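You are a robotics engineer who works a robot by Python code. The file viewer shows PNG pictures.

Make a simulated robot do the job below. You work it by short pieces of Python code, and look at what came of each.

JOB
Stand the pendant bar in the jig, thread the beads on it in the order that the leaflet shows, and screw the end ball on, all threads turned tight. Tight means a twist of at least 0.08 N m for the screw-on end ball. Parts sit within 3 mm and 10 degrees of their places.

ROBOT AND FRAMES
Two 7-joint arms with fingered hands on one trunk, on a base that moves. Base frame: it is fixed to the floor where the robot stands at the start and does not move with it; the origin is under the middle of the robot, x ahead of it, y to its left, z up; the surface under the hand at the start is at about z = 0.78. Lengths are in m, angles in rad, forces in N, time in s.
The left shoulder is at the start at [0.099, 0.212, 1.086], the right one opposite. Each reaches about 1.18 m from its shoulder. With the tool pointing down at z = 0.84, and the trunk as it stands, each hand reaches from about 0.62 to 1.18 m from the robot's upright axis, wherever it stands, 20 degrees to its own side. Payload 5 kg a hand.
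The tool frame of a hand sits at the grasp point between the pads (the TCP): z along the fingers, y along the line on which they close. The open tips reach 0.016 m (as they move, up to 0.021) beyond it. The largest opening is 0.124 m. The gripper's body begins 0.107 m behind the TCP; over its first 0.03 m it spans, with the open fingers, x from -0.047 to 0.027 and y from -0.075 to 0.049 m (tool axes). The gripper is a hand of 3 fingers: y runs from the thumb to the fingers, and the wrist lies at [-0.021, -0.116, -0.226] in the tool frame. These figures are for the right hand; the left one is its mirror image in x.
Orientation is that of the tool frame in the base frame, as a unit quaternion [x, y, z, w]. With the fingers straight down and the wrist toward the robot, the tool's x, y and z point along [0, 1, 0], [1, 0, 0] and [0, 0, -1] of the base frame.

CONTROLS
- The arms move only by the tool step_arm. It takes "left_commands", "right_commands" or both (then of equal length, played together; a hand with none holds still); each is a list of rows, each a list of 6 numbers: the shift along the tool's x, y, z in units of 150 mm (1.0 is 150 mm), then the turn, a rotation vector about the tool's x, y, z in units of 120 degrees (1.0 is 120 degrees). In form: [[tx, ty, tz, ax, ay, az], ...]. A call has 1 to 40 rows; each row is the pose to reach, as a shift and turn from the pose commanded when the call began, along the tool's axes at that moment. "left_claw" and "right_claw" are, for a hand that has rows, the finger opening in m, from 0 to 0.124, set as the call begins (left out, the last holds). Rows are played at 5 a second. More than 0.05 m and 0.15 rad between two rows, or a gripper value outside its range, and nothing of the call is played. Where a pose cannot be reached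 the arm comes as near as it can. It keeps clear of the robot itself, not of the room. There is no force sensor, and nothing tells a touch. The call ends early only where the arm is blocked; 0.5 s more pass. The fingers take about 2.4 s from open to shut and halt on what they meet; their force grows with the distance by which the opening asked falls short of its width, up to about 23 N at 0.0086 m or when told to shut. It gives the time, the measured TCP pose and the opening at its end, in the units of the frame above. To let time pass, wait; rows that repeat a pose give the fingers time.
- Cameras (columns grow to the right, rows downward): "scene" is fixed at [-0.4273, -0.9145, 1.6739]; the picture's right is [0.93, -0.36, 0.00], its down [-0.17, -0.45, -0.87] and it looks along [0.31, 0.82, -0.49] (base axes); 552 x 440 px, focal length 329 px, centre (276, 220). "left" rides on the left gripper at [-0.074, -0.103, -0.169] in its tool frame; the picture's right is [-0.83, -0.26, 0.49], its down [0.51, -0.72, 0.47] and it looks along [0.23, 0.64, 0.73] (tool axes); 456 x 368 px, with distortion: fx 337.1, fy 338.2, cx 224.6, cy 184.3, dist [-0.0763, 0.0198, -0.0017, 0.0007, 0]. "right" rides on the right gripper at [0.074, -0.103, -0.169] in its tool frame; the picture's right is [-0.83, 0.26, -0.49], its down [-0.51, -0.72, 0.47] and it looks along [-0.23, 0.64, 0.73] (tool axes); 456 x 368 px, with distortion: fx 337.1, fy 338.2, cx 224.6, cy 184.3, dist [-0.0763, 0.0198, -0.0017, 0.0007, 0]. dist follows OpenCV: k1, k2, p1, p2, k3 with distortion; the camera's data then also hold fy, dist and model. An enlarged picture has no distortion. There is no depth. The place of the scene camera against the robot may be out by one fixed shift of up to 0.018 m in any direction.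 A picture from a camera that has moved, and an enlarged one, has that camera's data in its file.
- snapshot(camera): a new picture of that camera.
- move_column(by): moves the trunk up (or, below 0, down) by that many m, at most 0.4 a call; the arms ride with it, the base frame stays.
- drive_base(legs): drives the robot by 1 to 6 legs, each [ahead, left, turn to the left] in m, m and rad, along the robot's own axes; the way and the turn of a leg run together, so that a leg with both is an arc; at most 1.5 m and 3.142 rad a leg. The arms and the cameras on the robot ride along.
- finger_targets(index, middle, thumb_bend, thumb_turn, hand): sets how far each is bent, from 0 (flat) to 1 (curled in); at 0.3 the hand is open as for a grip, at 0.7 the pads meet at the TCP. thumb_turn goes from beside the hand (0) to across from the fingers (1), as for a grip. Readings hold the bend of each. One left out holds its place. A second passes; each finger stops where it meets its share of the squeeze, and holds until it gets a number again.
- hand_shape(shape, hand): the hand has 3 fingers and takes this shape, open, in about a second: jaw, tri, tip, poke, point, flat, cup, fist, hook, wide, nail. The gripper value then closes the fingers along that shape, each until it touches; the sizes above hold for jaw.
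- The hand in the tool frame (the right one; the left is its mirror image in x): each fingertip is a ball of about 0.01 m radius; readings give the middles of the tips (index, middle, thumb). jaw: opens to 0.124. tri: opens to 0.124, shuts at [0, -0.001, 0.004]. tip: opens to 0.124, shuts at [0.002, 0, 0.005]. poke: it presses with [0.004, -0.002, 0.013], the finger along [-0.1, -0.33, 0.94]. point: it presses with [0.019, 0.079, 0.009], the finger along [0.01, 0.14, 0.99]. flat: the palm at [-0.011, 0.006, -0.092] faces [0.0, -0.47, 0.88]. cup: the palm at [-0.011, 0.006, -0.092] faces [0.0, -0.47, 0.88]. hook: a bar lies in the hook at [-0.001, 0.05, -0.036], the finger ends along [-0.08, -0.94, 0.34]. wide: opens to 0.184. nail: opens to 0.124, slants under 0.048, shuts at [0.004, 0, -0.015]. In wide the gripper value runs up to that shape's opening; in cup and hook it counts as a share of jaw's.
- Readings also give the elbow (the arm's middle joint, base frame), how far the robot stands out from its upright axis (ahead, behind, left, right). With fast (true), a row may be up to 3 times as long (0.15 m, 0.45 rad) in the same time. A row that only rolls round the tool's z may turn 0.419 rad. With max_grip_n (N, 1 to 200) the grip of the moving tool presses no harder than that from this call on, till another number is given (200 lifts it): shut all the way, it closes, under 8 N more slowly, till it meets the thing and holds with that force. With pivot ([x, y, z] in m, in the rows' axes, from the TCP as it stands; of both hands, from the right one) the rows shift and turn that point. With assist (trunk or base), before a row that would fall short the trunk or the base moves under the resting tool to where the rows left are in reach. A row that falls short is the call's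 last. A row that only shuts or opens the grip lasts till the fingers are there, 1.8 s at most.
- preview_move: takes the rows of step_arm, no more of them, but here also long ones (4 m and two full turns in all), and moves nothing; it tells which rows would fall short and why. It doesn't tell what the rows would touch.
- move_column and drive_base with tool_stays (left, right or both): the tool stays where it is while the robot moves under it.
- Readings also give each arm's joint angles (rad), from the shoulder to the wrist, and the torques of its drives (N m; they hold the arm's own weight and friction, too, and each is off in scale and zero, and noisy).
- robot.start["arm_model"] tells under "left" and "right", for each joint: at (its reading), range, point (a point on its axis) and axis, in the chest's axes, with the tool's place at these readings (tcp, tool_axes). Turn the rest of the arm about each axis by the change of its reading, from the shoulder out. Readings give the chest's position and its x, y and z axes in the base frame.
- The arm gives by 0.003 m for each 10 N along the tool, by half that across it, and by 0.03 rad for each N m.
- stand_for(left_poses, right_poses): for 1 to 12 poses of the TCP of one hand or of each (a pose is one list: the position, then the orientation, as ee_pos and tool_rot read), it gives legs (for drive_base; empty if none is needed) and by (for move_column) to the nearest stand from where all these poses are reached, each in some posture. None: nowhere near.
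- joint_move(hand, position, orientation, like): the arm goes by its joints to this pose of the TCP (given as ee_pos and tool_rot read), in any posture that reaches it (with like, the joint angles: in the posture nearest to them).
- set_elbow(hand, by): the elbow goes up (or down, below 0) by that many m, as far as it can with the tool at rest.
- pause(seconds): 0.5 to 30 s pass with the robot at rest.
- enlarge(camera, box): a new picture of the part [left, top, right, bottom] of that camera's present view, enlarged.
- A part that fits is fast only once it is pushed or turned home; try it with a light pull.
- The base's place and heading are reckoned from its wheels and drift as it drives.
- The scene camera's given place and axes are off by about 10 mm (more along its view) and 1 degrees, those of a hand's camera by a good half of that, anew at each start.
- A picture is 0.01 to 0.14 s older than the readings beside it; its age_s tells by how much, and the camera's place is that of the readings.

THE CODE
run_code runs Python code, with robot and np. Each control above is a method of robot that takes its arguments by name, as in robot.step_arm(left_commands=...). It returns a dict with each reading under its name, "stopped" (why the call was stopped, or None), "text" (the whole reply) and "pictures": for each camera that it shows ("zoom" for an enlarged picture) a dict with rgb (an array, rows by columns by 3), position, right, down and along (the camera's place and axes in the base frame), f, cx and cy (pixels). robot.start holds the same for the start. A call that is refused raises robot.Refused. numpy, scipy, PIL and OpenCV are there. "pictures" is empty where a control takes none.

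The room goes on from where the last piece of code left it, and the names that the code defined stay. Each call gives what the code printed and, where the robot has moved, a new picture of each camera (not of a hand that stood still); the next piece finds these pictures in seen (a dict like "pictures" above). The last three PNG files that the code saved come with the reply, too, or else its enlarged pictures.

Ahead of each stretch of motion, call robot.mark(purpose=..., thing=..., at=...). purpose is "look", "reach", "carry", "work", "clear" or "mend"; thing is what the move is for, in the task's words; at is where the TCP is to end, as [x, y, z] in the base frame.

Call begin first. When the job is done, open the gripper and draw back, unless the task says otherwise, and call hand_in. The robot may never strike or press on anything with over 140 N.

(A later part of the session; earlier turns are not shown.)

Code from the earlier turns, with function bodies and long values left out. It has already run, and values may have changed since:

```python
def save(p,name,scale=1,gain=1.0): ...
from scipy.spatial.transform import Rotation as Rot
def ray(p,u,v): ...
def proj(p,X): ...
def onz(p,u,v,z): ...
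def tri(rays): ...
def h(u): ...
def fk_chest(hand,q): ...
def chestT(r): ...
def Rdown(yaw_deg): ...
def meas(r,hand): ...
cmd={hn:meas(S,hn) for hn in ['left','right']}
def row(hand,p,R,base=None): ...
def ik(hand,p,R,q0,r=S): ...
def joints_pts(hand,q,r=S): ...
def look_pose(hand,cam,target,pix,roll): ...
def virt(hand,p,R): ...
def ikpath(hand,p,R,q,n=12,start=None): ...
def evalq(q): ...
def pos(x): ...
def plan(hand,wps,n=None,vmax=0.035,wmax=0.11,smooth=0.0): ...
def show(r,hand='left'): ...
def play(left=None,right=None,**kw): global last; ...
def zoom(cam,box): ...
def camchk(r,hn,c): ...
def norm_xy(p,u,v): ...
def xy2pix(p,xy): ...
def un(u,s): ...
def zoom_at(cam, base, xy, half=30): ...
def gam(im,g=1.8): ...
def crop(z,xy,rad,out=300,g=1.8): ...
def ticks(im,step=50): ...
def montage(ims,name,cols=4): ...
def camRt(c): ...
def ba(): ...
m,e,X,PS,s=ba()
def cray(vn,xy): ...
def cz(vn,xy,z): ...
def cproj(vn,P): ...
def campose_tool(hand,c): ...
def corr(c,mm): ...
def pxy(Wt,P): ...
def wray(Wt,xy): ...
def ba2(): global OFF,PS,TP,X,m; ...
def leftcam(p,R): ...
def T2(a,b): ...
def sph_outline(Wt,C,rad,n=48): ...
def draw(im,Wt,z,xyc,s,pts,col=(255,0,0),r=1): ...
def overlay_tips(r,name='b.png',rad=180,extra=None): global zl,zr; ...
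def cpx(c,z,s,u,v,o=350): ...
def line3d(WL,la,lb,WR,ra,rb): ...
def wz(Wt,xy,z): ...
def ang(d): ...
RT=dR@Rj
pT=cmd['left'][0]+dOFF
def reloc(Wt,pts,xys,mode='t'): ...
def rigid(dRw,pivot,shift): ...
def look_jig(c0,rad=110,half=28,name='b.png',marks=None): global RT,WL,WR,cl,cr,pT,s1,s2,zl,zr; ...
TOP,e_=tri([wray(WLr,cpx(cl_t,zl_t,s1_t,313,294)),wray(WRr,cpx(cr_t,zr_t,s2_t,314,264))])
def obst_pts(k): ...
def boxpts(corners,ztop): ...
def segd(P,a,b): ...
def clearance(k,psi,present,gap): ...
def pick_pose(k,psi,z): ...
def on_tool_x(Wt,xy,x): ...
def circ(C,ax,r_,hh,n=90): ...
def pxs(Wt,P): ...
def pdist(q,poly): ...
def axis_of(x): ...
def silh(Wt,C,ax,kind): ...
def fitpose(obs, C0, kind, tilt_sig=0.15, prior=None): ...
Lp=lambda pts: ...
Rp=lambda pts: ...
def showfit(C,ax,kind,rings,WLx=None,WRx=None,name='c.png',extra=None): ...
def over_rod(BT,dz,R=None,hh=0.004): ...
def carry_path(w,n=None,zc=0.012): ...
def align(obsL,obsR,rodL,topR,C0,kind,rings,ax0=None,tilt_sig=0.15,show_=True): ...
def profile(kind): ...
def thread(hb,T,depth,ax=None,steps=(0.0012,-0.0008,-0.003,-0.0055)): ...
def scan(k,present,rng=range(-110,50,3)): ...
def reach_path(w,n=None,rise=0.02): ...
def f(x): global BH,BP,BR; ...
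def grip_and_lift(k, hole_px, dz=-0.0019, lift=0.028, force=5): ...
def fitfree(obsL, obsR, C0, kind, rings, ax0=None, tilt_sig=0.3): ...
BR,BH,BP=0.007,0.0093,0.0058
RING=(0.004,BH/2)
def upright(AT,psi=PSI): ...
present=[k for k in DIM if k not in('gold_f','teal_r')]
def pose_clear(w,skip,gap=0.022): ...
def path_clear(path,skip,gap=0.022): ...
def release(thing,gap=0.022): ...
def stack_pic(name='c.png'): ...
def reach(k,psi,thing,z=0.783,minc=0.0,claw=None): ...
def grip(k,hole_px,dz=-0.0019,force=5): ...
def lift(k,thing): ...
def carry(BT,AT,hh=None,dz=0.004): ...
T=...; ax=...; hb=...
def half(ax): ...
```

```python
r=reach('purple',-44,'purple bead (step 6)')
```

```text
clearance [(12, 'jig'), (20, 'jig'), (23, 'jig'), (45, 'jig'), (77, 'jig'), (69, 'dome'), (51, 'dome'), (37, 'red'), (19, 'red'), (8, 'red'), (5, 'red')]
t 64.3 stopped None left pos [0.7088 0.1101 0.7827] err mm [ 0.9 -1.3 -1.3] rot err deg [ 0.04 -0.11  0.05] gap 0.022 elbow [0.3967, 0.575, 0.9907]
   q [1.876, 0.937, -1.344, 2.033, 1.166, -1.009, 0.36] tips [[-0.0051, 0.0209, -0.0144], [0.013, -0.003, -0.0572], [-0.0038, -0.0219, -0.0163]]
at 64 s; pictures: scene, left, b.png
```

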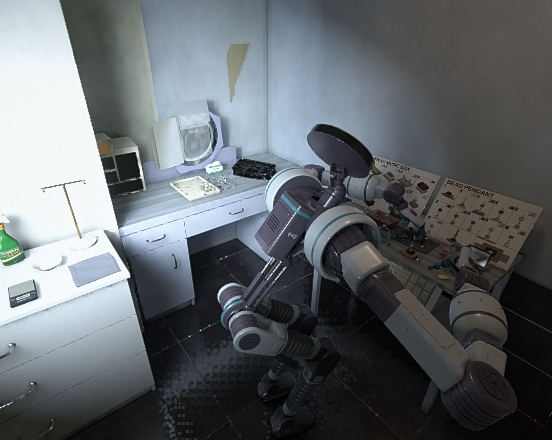

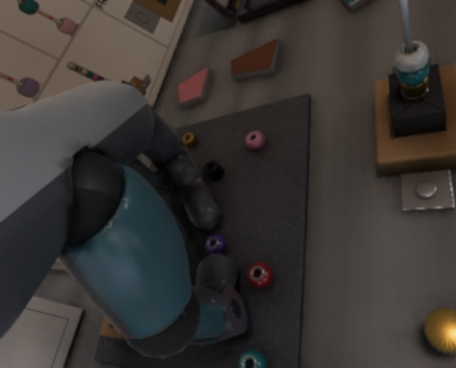

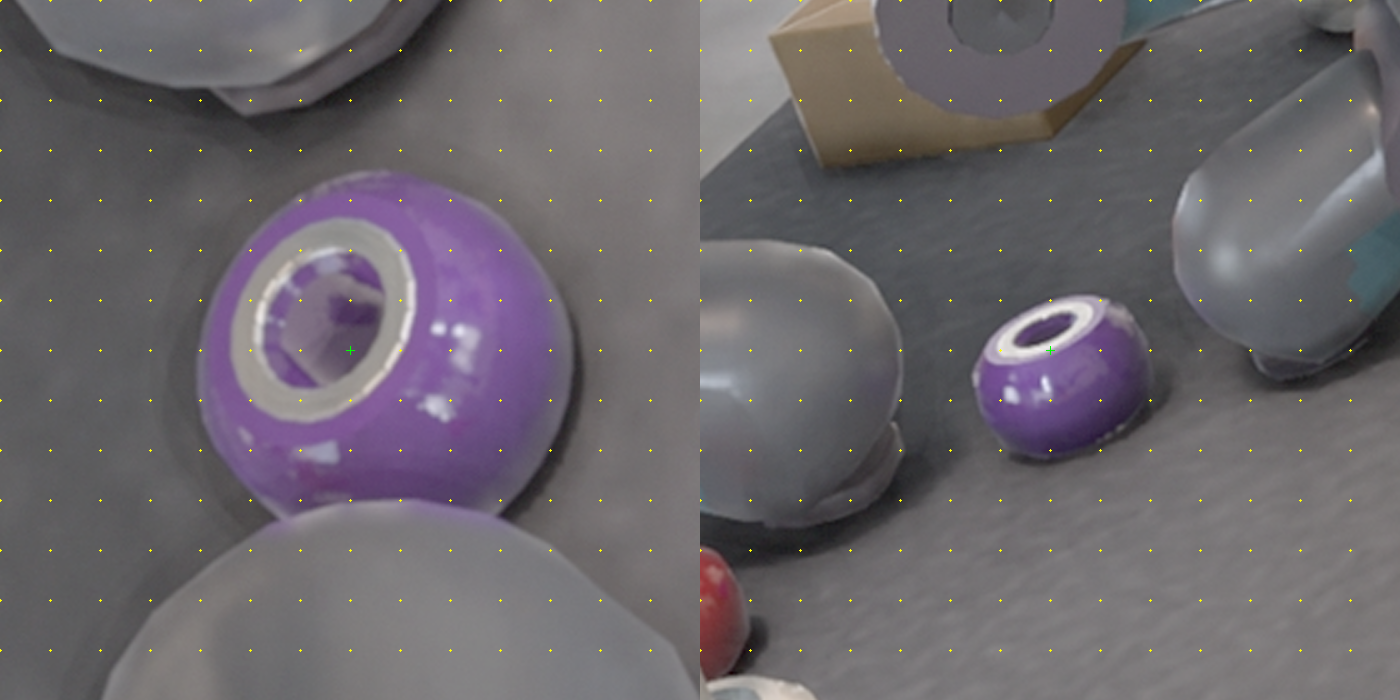

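```python
BT0=np.array([-0.0047,-0.0012,-0.0095]); AT0=np.array([0,-0.02,-1.]); AT0/=np.linalg.norm(AT0)
def lift_carry(k,thing,BT=BT0,AT=AT0,hh=None,dz=0.0045):
    robot.mark(purpose='carry',thing=thing,at=[0.62,0.01,0.878])
    w=over_rod(BT,dz,upright(AT),hh or BH/2)
    p0,Ra=cmd['left']; p1,R1_=w; d=(p1-p0)*[1,1,0]; L=np.linalg.norm(d)
    rv=Rot.from_matrix(R1_@Ra.T).as_rotvec(); Rm=lambda t: Rot.from_rotvec(rv*t).as_matrix()@Ra
    f1=max(0.05,(L-0.085)/L*0.7)
    a0=p0+[0,0,0.03]
    a=p0+d*f1; a[2]=p1[2]-0.005
    b=p0+d*(f1+(1-f1)*0.5); b[2]=p1[2]+0.012
    c=p1+[0,0,0.005]-d/L*0.002
    path=plan('left',[(a0,Ra),(a,Rm(0.45)),(b,Rm(0.85)),(c,R1_),(p1,R1_)],vmax=0.03)
    present.remove(k); pc=path_clear(path,None,0.008); print(pc)
    r=play(path)
    look_jig(TOP+[0,0,0.004],140,marks=np.array([TOP]))
grip('purple',(323,320)); look_jig(X['purple']+[0,0,0.003],140,name='a.png')
if 0.004<last['left_finger_gap']<0.009: lift_carry('purple','purple bead (step 6)')
```

```text
offset in pinch mm [-0.06  0.54  0.  ]
t 64.8 stopped None left pos [0.7092 0.1105 0.7823] err mm [ 1.  -0.5  0.2] rot err deg [ 0.04 -0.11  0.05] gap 0.0219 elbow [0.3978, 0.5756, 0.9902]
   q [1.874, 0.937, -1.344, 2.033, 1.164, -1.009, 0.361] tips [[-0.0051, 0.0209, -0.0144], [0.013, -0.003, -0.0572], [-0.0038, -0.0219, -0.0163]]
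t 66.3 stopped None left pos [0.7092 0.1106 0.7826] err mm [ 1.  -0.4  0.5] rot err deg [ 0.04 -0.11  0.05] gap 0.0049 elbow [0.396, 0.5749, 0.9931]
   q [1.876, 0.937, -1.344, 2.033, 1.164, -1.009, 0.361] tips [[-0.0058, 0.0119, -0.0138], [0.0117, -0.0051, -0.0637], [-0.0036, -0.0159, -0.0158]]
[(8, 'red'), (16, 'red'), (31, 'red'), (51, 'red'), (62, 'dome'), (76, 'dome'), (71, 'jig'), (48, 'jig'), (29, 'jig'), (17, 'jig'), (13, 'jig'), (10, 'jig')]
t 69.2 stopped None left pos [0.6192 0.0104 0.8891] err mm [ 0.2  0.5 -0.6] rot err deg [ 0.08  0.01 -0.16] gap 0.0038 elbow [0.4727, 0.5081, 1.0388]
   q [2.035, 0.738, -1.319, 2.279, 1.018, -1.454, 1.066] tips [[-0.0056, 0.0099, -0.0138], [0.0125, -0.0042, -0.0664], [-0.0021, -0.0159, -0.0162]]
at 69 s; pictures: scene, left, a.png, b.png
```

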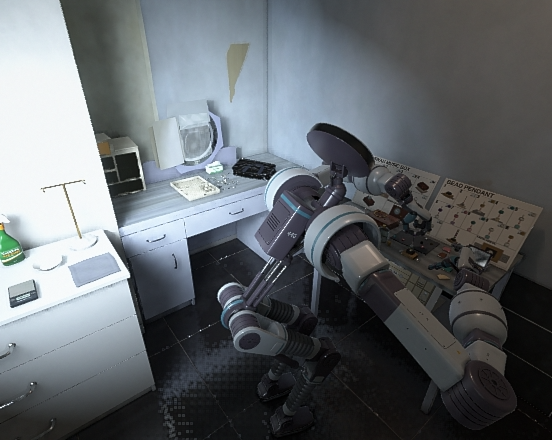

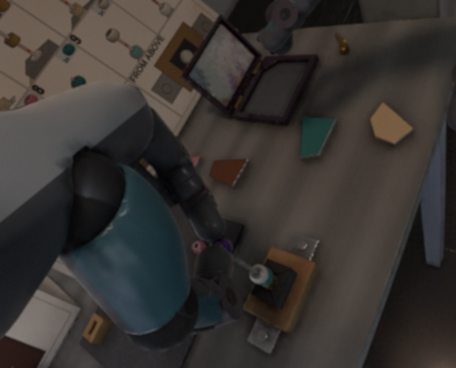

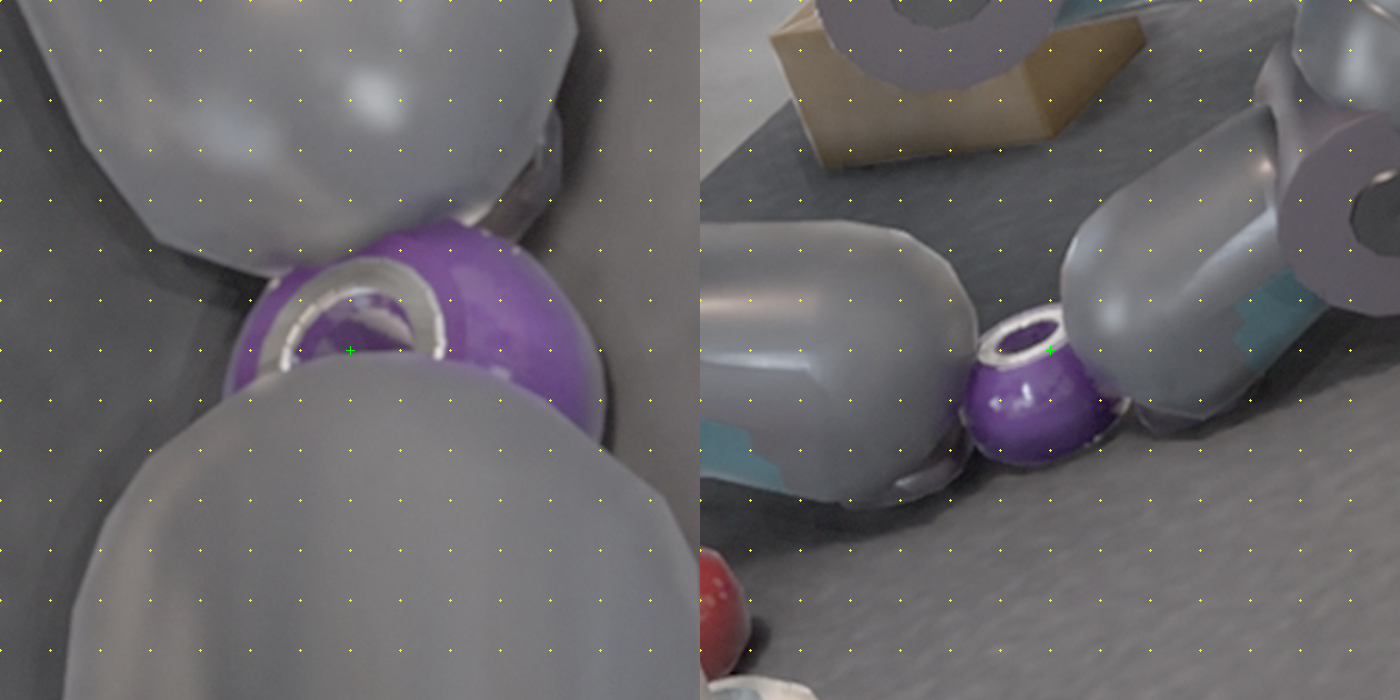

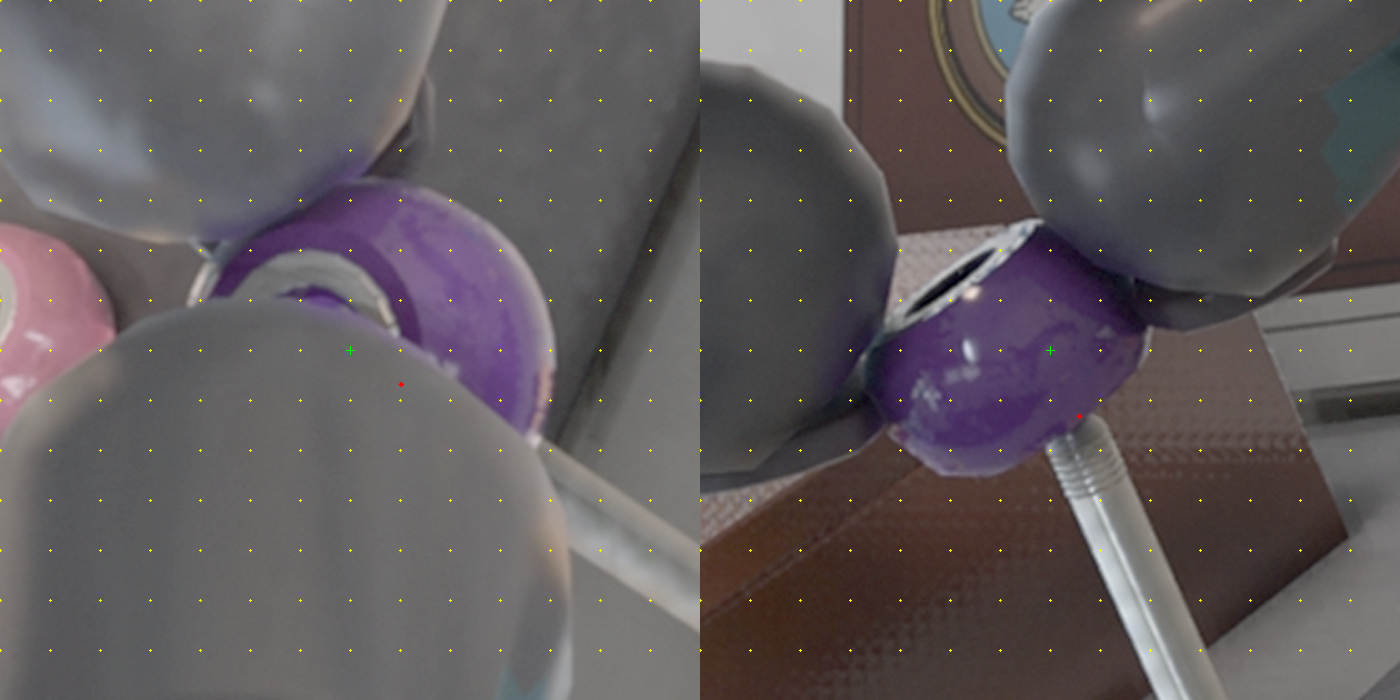

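```python
C,ax,hb,T=align([(RING,[(232,293),(262,263),(308,250),(355,265),(388,300),(398,332)]),('sil',[(188,300),(212,255),(385,180),(450,197),(510,245),(548,315),(554,375),(542,432)])],
   [(RING,[(892,325),(930,285),(975,250),(1018,228),(1005,255),(965,292),(915,322)]),('sil',[(865,365),(890,430),(935,470),(985,476),(1040,448),(1100,408),(1140,365),(1148,335),(1035,220),(990,230)])],
   [(565,499),(698,587)],(1076,418),TOP+[0,0,0.0065],'bead',[RING],tilt_sig=0.5)
print(RT.T@(C-pT),RT.T@ax)
```

```text
rms 0.18 sd [0.1  0.1  0.07 0.03 0.02 0.12 0.08] left shift [ 0.19 -0.14] top-TOP [-0.18  0.07 -0.05]
hole bottom - rod top (mm) base [-1.07 -1.48  1.  ] tool [-1.79 -0.37 -0.99] axis [-0.193  0.2    0.961] tilt 16.1
[-0.006  -0.0029 -0.0057] [ 0.0996 -0.2786 -0.9552]
at 69 s; pictures: c.png
```

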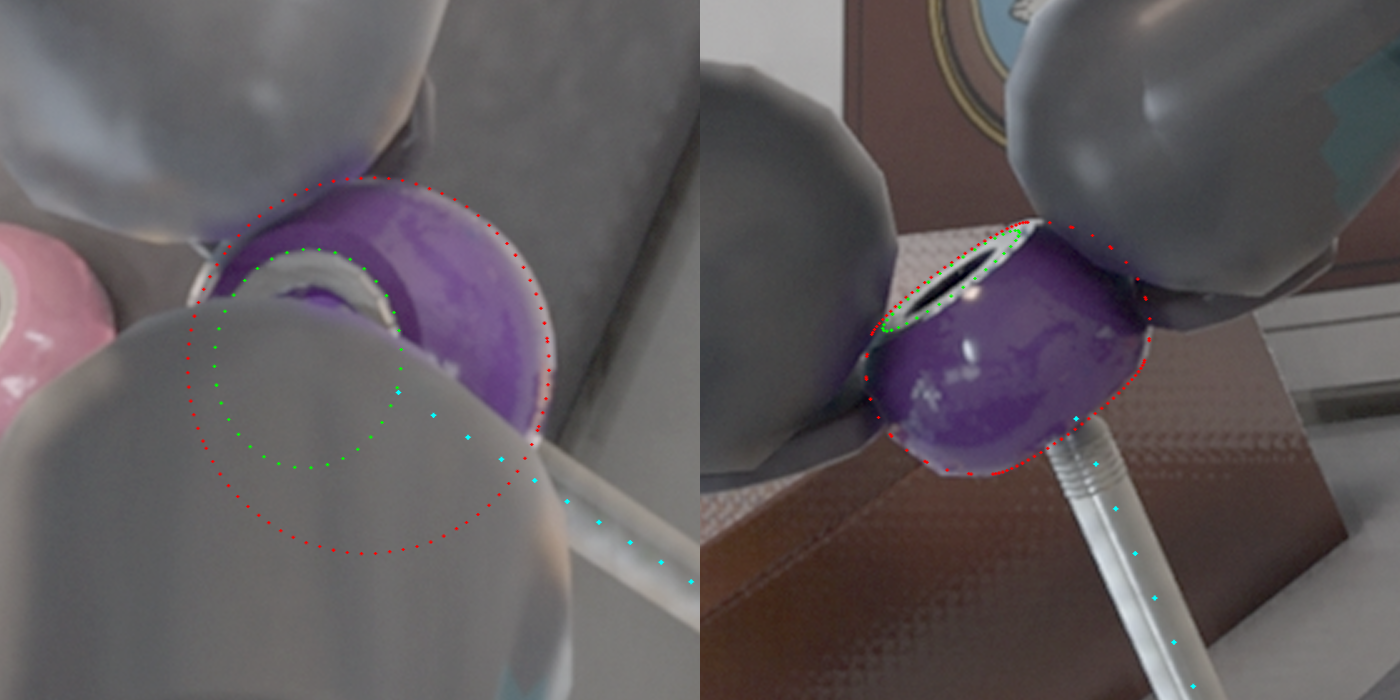

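```python
def level(hb,T,ax,dz=0.0025):
    c=np.cross(ax,[0,0,1]); s_=np.linalg.norm(c); D=Rot.from_rotvec(c/s_*np.arcsin(s_)).as_matrix()
    w=rigid(D,hb,T+[0,0,dz]-hb); path=plan('left',[w])
    play(path); look_jig(TOP+[0,0,0.004],140,marks=np.array([TOP]))
level(hb,T,ax)
```

```text
t 70.6 stopped None left pos [0.62   0.0108 0.8904] err mm [ 0.1 -0.8 -1.1] rot err deg [ 0.18 -0.04 -0.1 ] gap 0.0038 elbow [0.5072, 0.4567, 1.0581]
   q [2.114, 0.613, -1.351, 2.121, 1.232, -1.649, 0.983] tips [[-0.0056, 0.0099, -0.0138], [0.012, -0.0039, -0.0647], [-0.0021, -0.0159, -0.0162]]
at 71 s; pictures: scene, left, b.png
```

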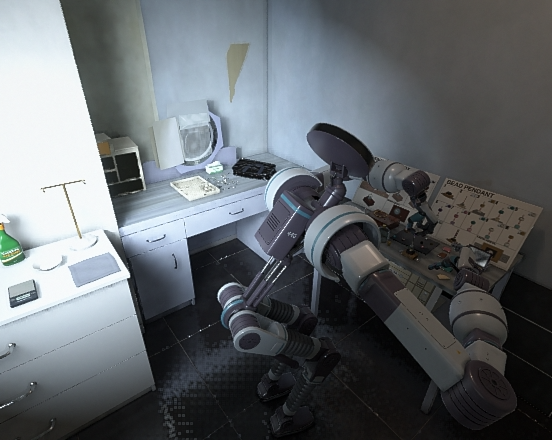

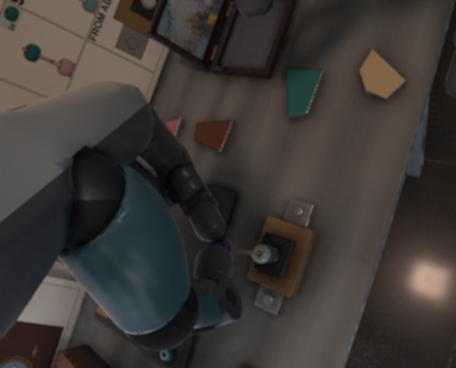

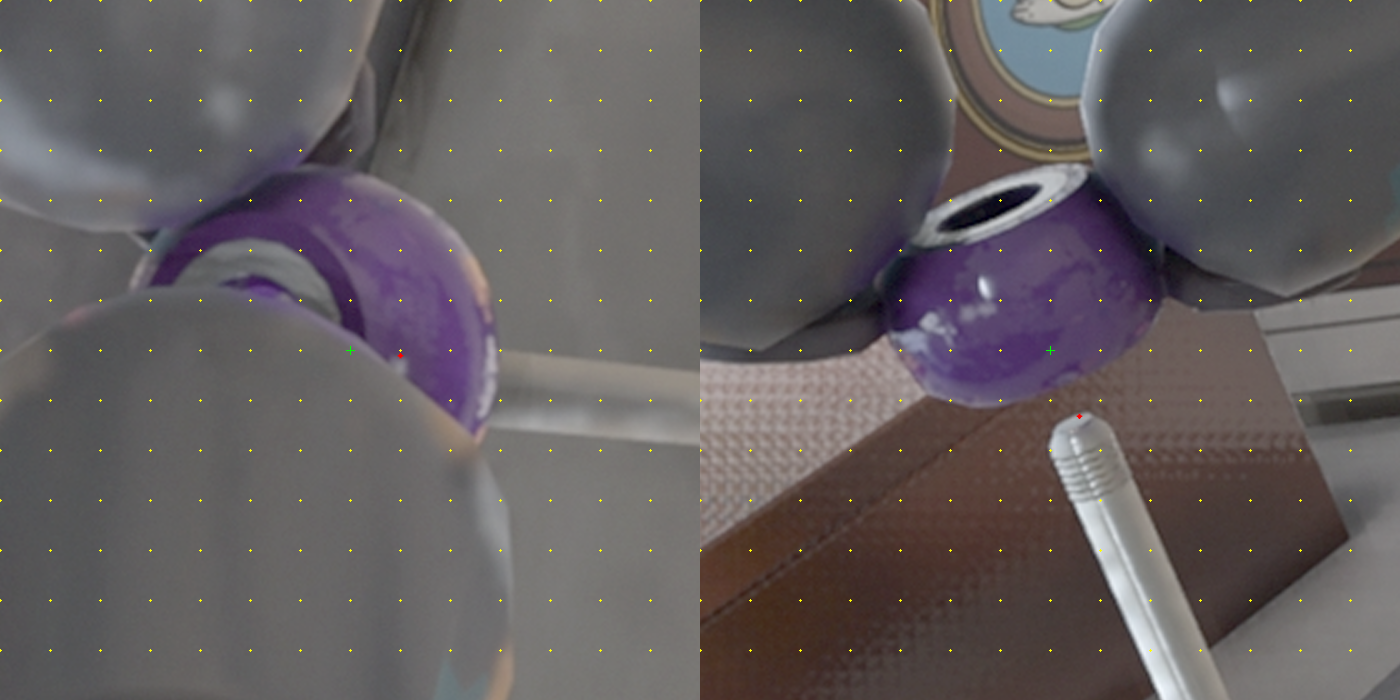

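```python
C,ax,hb,T=align([(RING,[(173,283),(203,252),(250,238),(298,254),(330,290),(340,322)]),('sil',[(130,288),(153,243),(328,168),(392,186),(452,233),(490,303),(497,365),(485,425)])],
   [(RING,[(916,238),(950,207),(1000,184),(1050,170),(1068,180),(1035,212),(985,236),(935,247)]),('sil',[(884,320),(915,378),(950,402),(995,406),(1060,388),(1120,355),(1155,320),(1165,290),(1080,165)])],
   [(505,390),(600,399),(698,408)],(1080,419),TOP+[0,0,0.0075],'bead',[RING])
if np.linalg.norm((hb-T)[:2])<0.0025 and ax[2]>0.995:
    r=thread(hb,T,0.009,ax=half(ax),steps=(0.002,0.0004,-0.0022,-0.0058))
    look_jig(TOP+[0,0,-0.003],140,marks=np.array([TOP]))
```

```text
rms 0.13 sd [0.12 0.15 0.07 0.02 0.02 0.15 0.03] left shift [ 0.17 -0.93] top-TOP [-0.05 -0.03 -0.17]
hole bottom - rod top (mm) base [ 0.07 -0.77  3.53] tool [-0.31 -0.62 -3.55] axis [-0.03   0.002  1.   ] tilt 1.7
t 72.0 stopped None left pos [0.6207 0.0126 0.8771] err mm [ 0.9  0.2 -1.8] rot err deg [ 0.25 -0.22 -0.24] gap 0.0038 elbow [0.5075, 0.4597, 1.0523]
   q [2.094, 0.614, -1.358, 2.114, 1.223, -1.641, 0.976] tips [[-0.006, 0.0107, -0.0145], [0.012, -0.0039, -0.0647], [-0.0032, -0.0158, -0.0157]]
at 72 s; pictures: scene, left, c.png, b.png
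```

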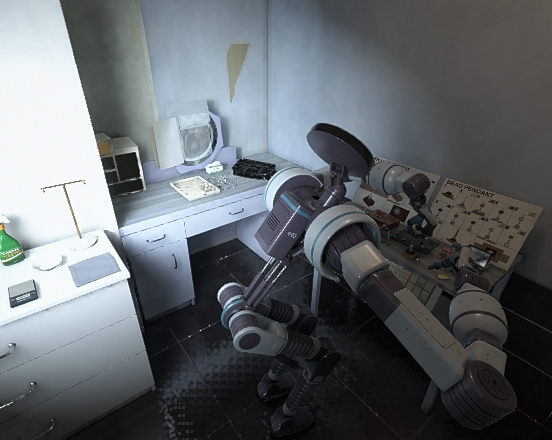

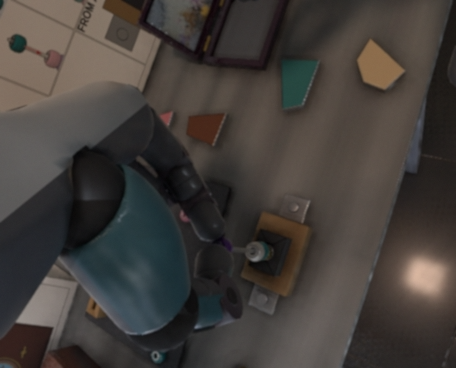

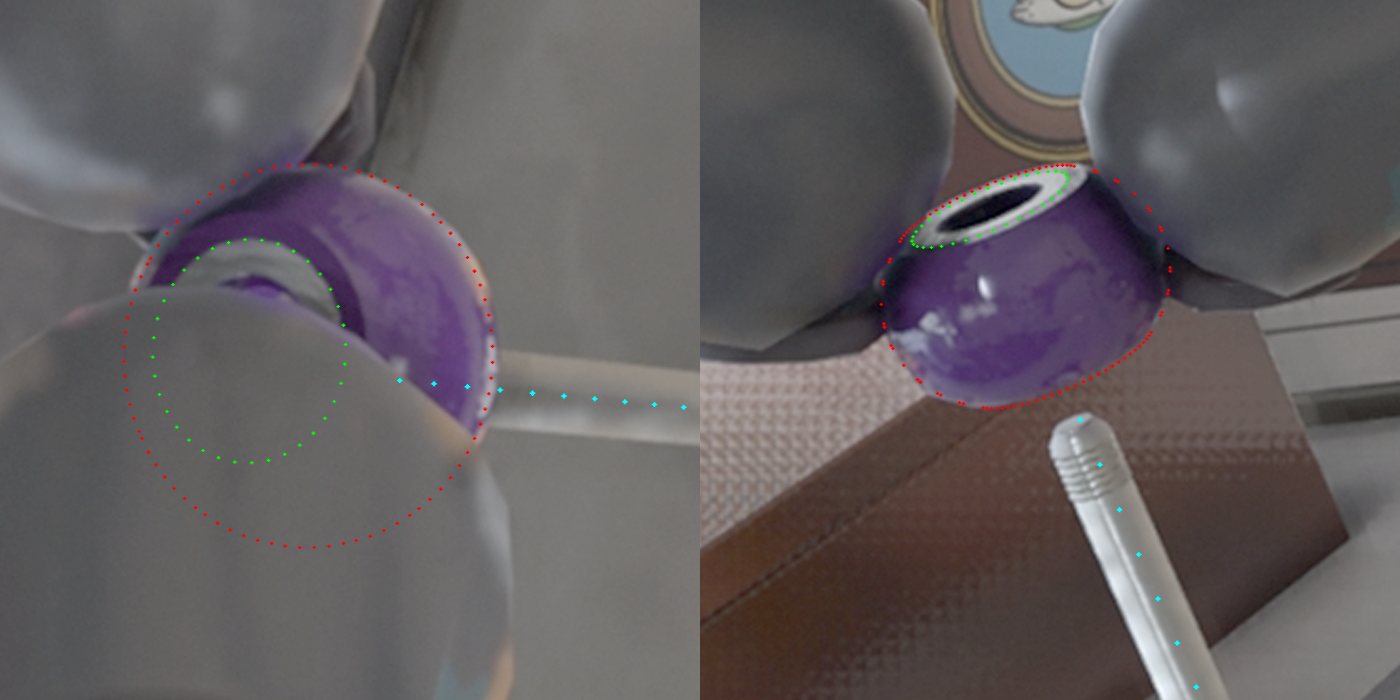

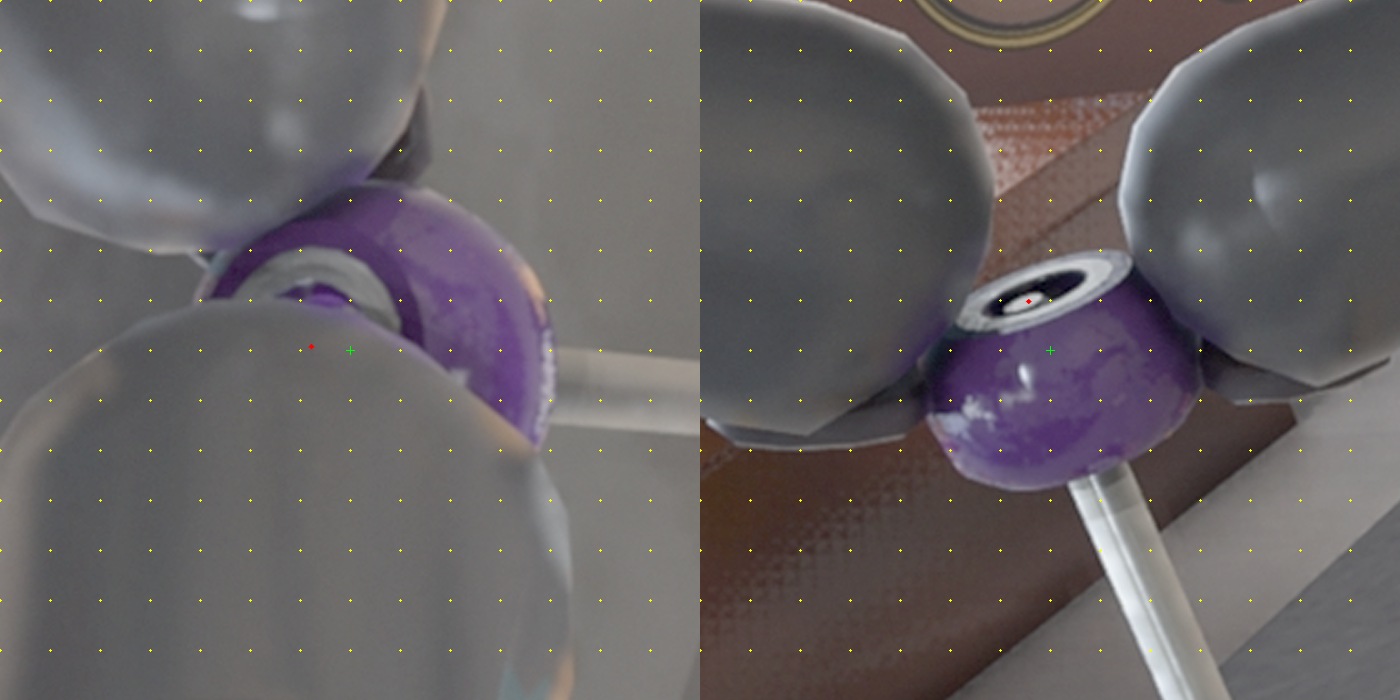

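```python
release('purple bead (step 6)'); stack_pic('a.png')
r=reach('pink',-28,'pink bead (step 7)')
```

```text
t 73.3 stopped None left pos [0.6207 0.0126 0.8772] err mm [ 0.9  0.2 -1.7] rot err deg [ 0.25 -0.22 -0.24] gap 0.0202 elbow [0.5075, 0.4597, 1.0523]
   q [2.094, 0.614, -1.358, 2.114, 1.223, -1.641, 0.976] tips [[-0.005, 0.0215, -0.0141], [0.0117, -0.004, -0.0582], [-0.003, -0.0221, -0.0161]]
clearance [(13, 'jig'), (22, 'jig'), (23, 'jig'), (41, 'jig'), (49, 'jig'), (47, 'jig'), (48, 'jig'), (31, 'blac'), (23, 'gold'), (19, 'gold')]
t 75.7 stopped None left pos [0.7163 0.0336 0.7825] err mm [ 1.4 -1.6 -1.5] rot err deg [-0.06  0.1   0.01] gap 0.0212 elbow [0.4558, 0.5147, 0.9815]
   q [1.892, 0.759, -1.377, 2.046, 0.899, -1.196, 0.838] tips [[-0.005, 0.0215, -0.0141], [0.0128, -0.0036, -0.0567], [-0.003, -0.0221, -0.0161]]
at 76 s; pictures: scene, left, a.png, b.png
```

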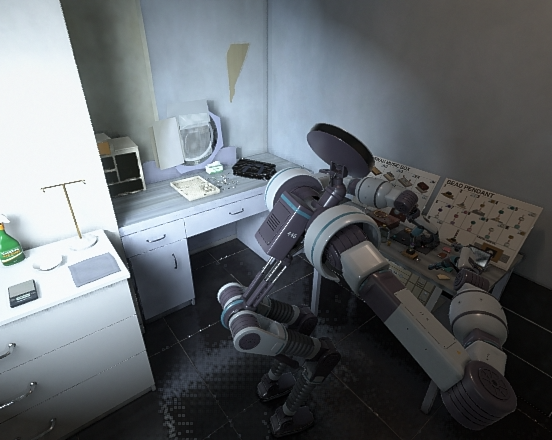

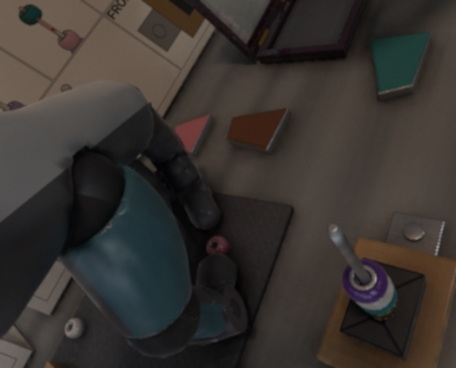

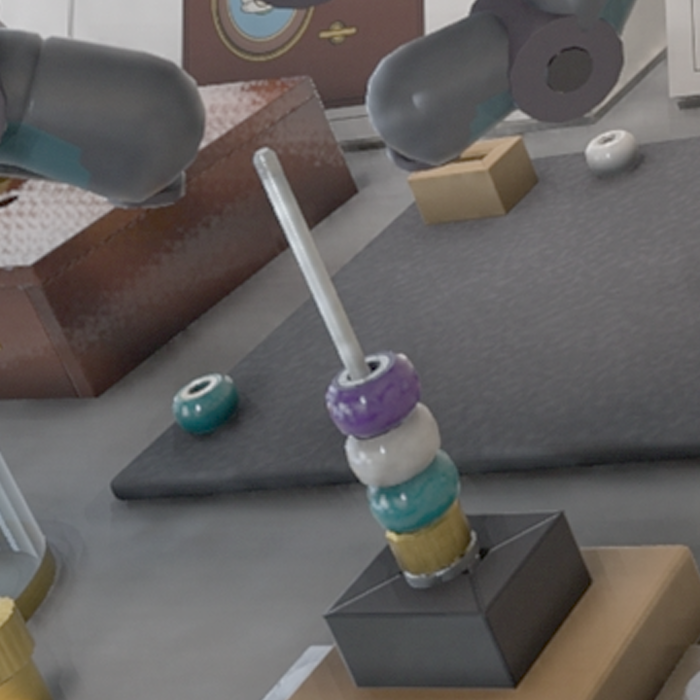

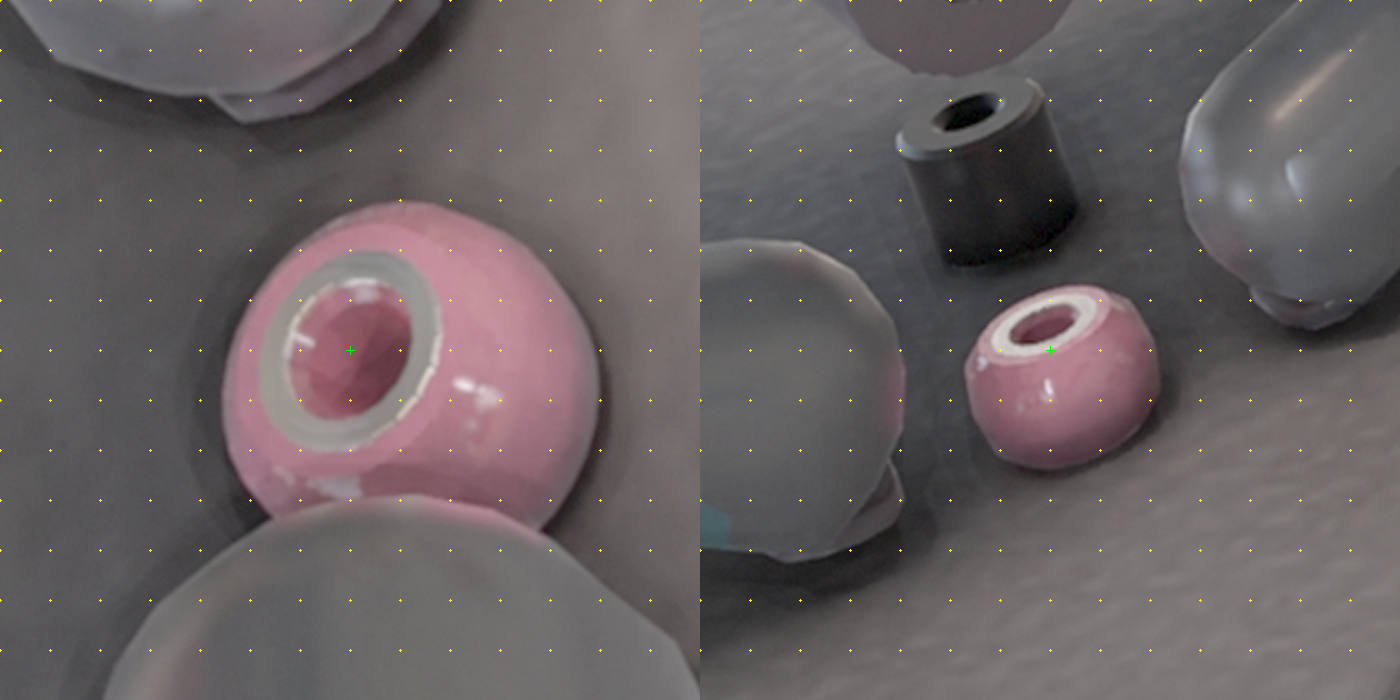

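```python
grip('pink',(350,351),dz=-0.003); lift('pink','pink bead (step 7)')
```

```text
offset in pinch mm [-0.76 -1.25  0.  ]
t 76.2 stopped None left pos [0.7156 0.0357 0.7811] err mm [2.1 0.6 0.1] rot err deg [-0.2  -0.12  0.1 ] gap 0.0217 elbow [0.4529, 0.5153, 0.9792]
   q [1.887, 0.761, -1.377, 2.047, 0.894, -1.194, 0.841] tips [[-0.005, 0.0215, -0.0141], [0.0128, -0.0036, -0.0567], [-0.003, -0.0221, -0.0161]]
t 77.7 stopped None left pos [0.7155 0.0346 0.7805] err mm [ 2.  -0.5 -0.5] rot err deg [-0.16  0.04  0.1 ] gap 0.0076 elbow [0.4529, 0.5153, 0.9792]
   q [1.887, 0.761, -1.377, 2.047, 0.894, -1.194, 0.841] tips [[-0.0061, 0.0121, -0.015], [0.0123, -0.0042, -0.0632], [-0.0033, -0.0165, -0.0175]]
t 78.9 stopped None left pos [0.7132 0.0364 0.8082] err mm [-0.3  1.3  0.2] rot err deg [-0.16  0.04  0.1 ] gap 0.0073 elbow [0.4568, 0.5156, 0.9893]
   q [1.915, 0.763, -1.351, 2.059, 0.934, -1.227, 0.834] tips [[-0.0061, 0.0121, -0.015], [0.0125, -0.0028, -0.0693], [-0.0033, -0.0165, -0.0175]]
at 79 s; pictures: scene, left, b.png
```

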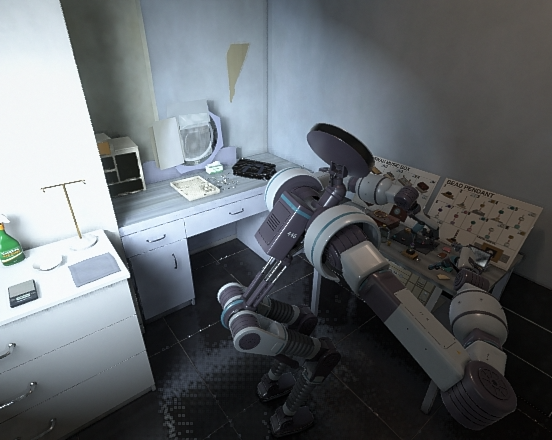

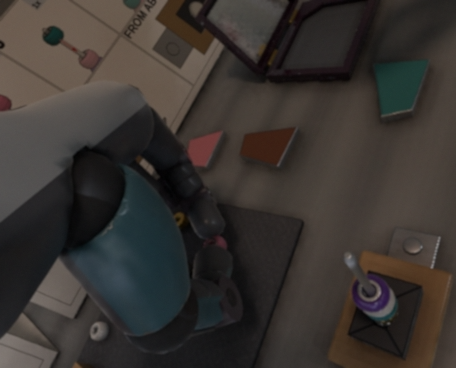

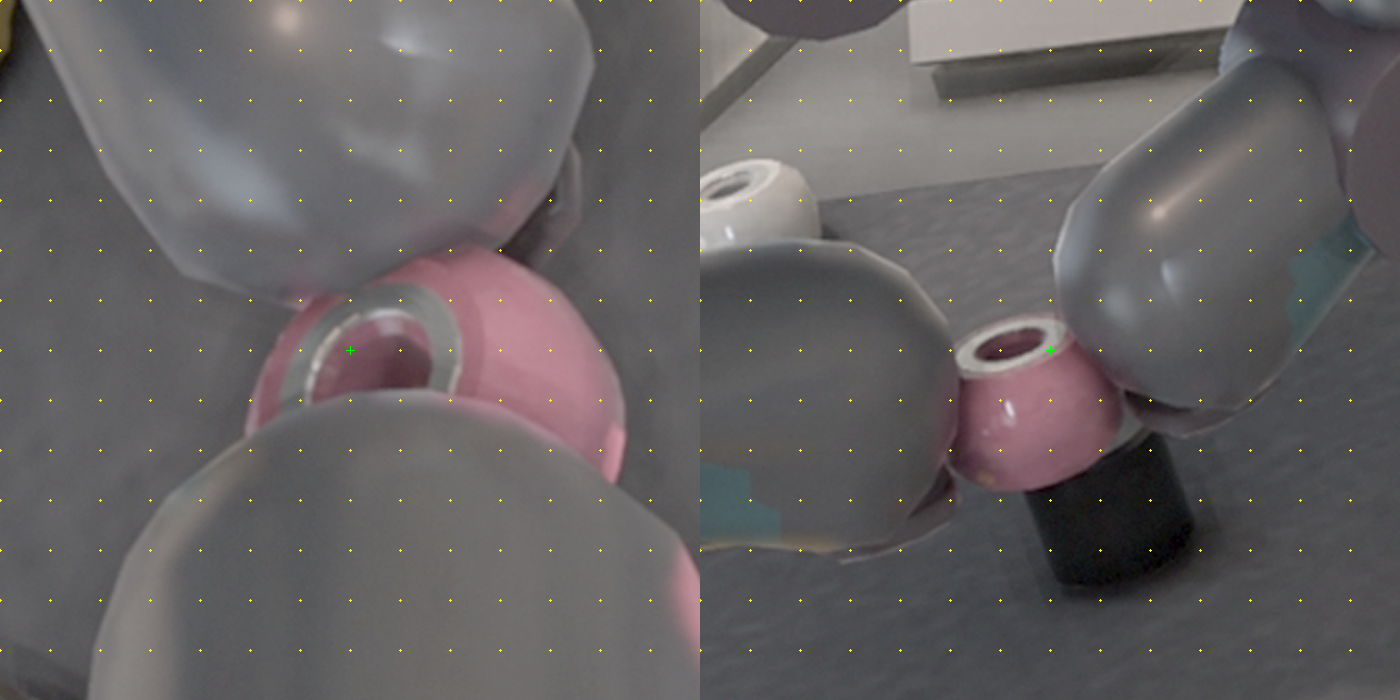

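```python
BT,AT=fitfree([(RING,[(279,405),(298,340),(340,295),(390,281),(440,300),(461,350),(458,390)]),('sil',[(246,430),(262,365),(295,312),(495,252),(555,288),(605,350),(626,410),(617,475)])],
  [(RING,[(957,362),(975,338),(1010,322),(1050,318),(1062,335),(1040,360),(1000,374),(968,376)]),('sil',[(948,460),(975,484),(1015,491),(1060,478),(1100,452),(1122,415),(1050,314)])],X['pink']+[0,0,0.025],'bead',[RING])
present.remove('pink')
BTm=(BT+np.array([-0.0047,-0.001,-0.0097]))/2
if np.degrees(np.arccos(-AT[2]))<15: carry(BTm,AT)
```

```text
rms 0.15 sd [0.53 0.69 0.38 0.02 0.02 0.51 0.67 0.59] shift [ 0.46  0.15 -0.06] BT [-0.0045 -0.0028 -0.011 ] AT [-0.0198  0.0158 -0.9997] tilt 1.4
[(36, 'blac'), (51, 'jig'), (53, 'jig'), (51, 'jig'), (41, 'jig'), (30, 'jig'), (15, 'jig'), (11, 'jig'), (8, 'jig')]
t 81.1 stopped None left pos [0.6186 0.0092 0.8867] err mm [-1.2 -0.  -1.6] rot err deg [ 0.29 -0.23 -0.06] gap 0.0072 elbow [0.4683, 0.5115, 1.027]
   q [2.009, 0.75, -1.3, 2.299, 0.979, -1.436, 1.073] tips [[-0.0061, 0.0121, -0.015], [0.0125, -0.0028, -0.0693], [-0.0033, -0.0165, -0.0175]]
at 81 s; pictures: scene, left, c.png, b.png
```

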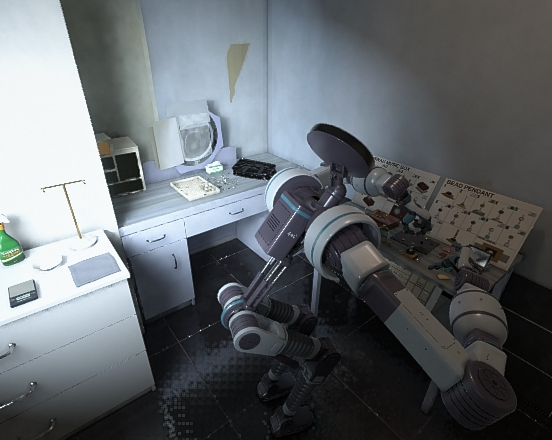

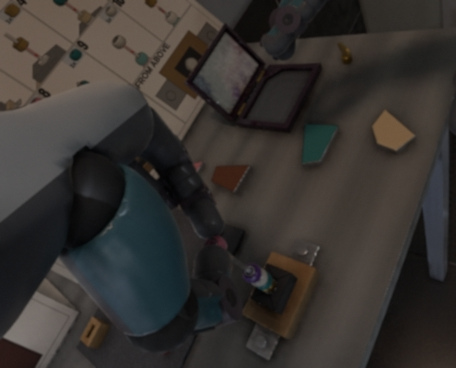

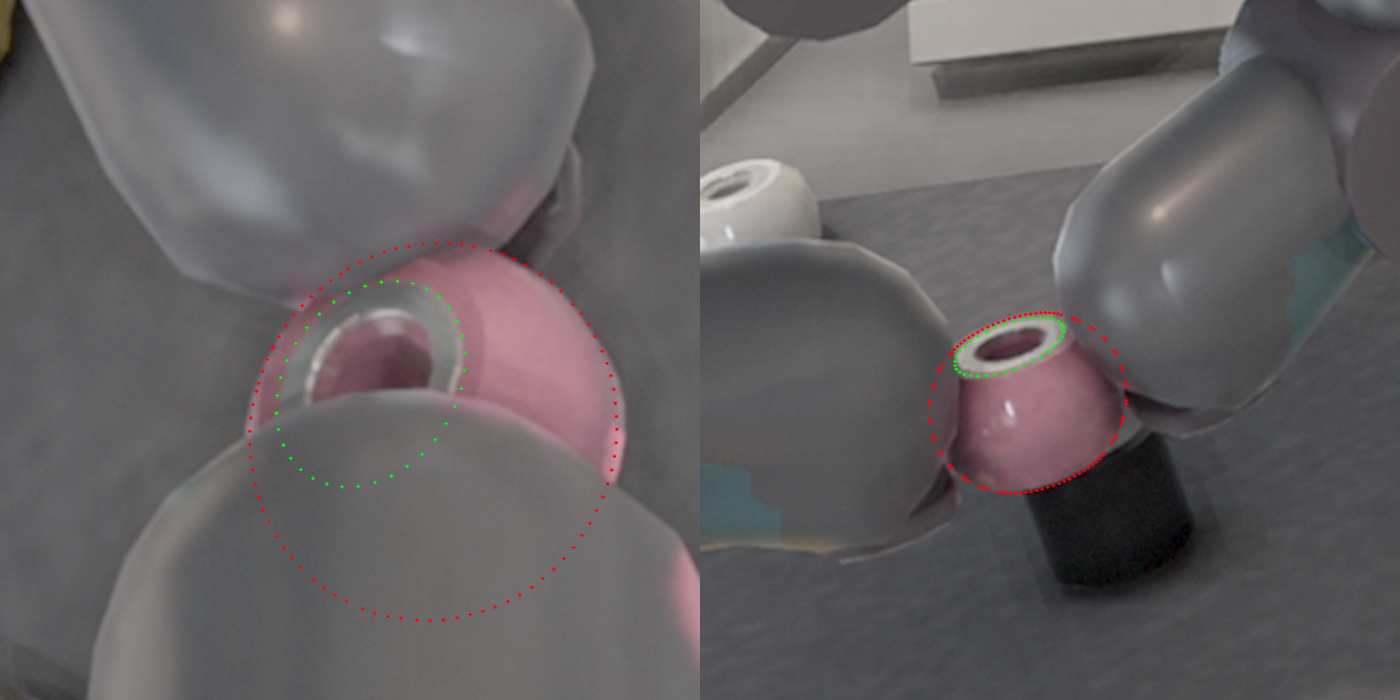

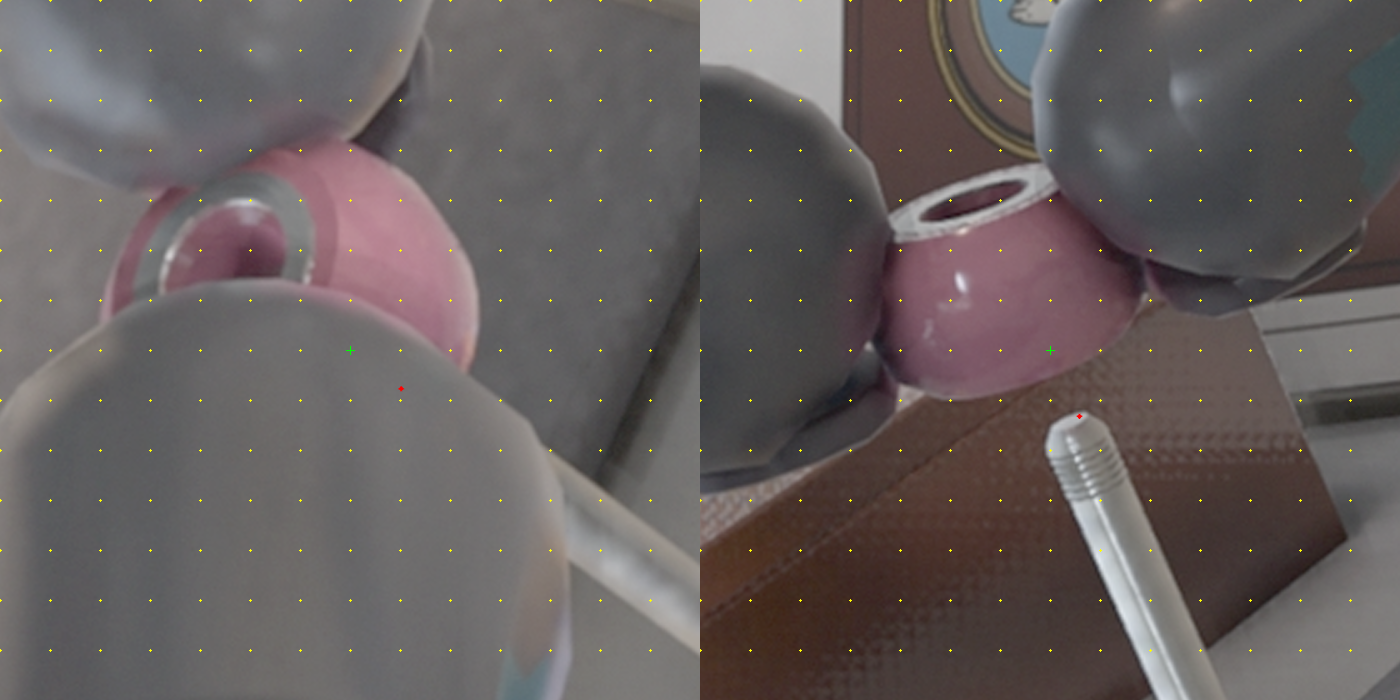

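```python
C,ax,hb,T=align([(RING,[(132,298),(150,235),(192,188),(243,171),(293,192),(315,240),(312,280)]),('sil',[(101,318),(118,250),(160,195),(350,143),(410,180),(458,240),(479,305),(470,368)])],
   [(RING,[(889,228),(920,203),(965,182),(1015,168),(1040,178),(1010,207),(955,231),(908,240)]),('sil',[(880,350),(905,385),(955,400),(1010,391),(1070,368),(1120,335),(1143,295),(1035,162)])],
   [(570,516),(635,562),(698,607)],(1075,418),TOP+[0,0,0.0085],'bead',[RING])
if np.linalg.norm((hb-T)[:2])<0.003 and ax[2]>0.995:
    r=thread(hb,T,0.009,ax=half(ax),steps=(0.0025,0.0008,-0.002,-0.0055))
    look_jig(TOP+[0,0,-0.003],140,marks=np.array([TOP]))
```

```text
rms 0.14 sd [0.12 0.09 0.06 0.02 0.02 0.09 0.07] left shift [0.14 0.15] top-TOP [-0.22  0.09 -0.03]
hole bottom - rod top (mm) base [-0.27  0.34  3.88] tool [ 0.12 -0.33 -3.88] axis [-0.012  0.013  1.   ] tilt 1.0
t 82.4 stopped None left pos [0.622  0.008  0.8752] err mm [ 1.9 -0.9 -0.3] rot err deg [ 0.12 -0.02 -0.07] gap 0.0072 elbow [0.469, 0.512, 1.0217]
   q [2.004, 0.75, -1.321, 2.292, 0.967, -1.422, 1.075] tips [[-0.0061, 0.0121, -0.015], [0.0125, -0.0028, -0.0693], [-0.0036, -0.0156, -0.0161]]
at 82 s; pictures: scene, left, c.png, b.png
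```

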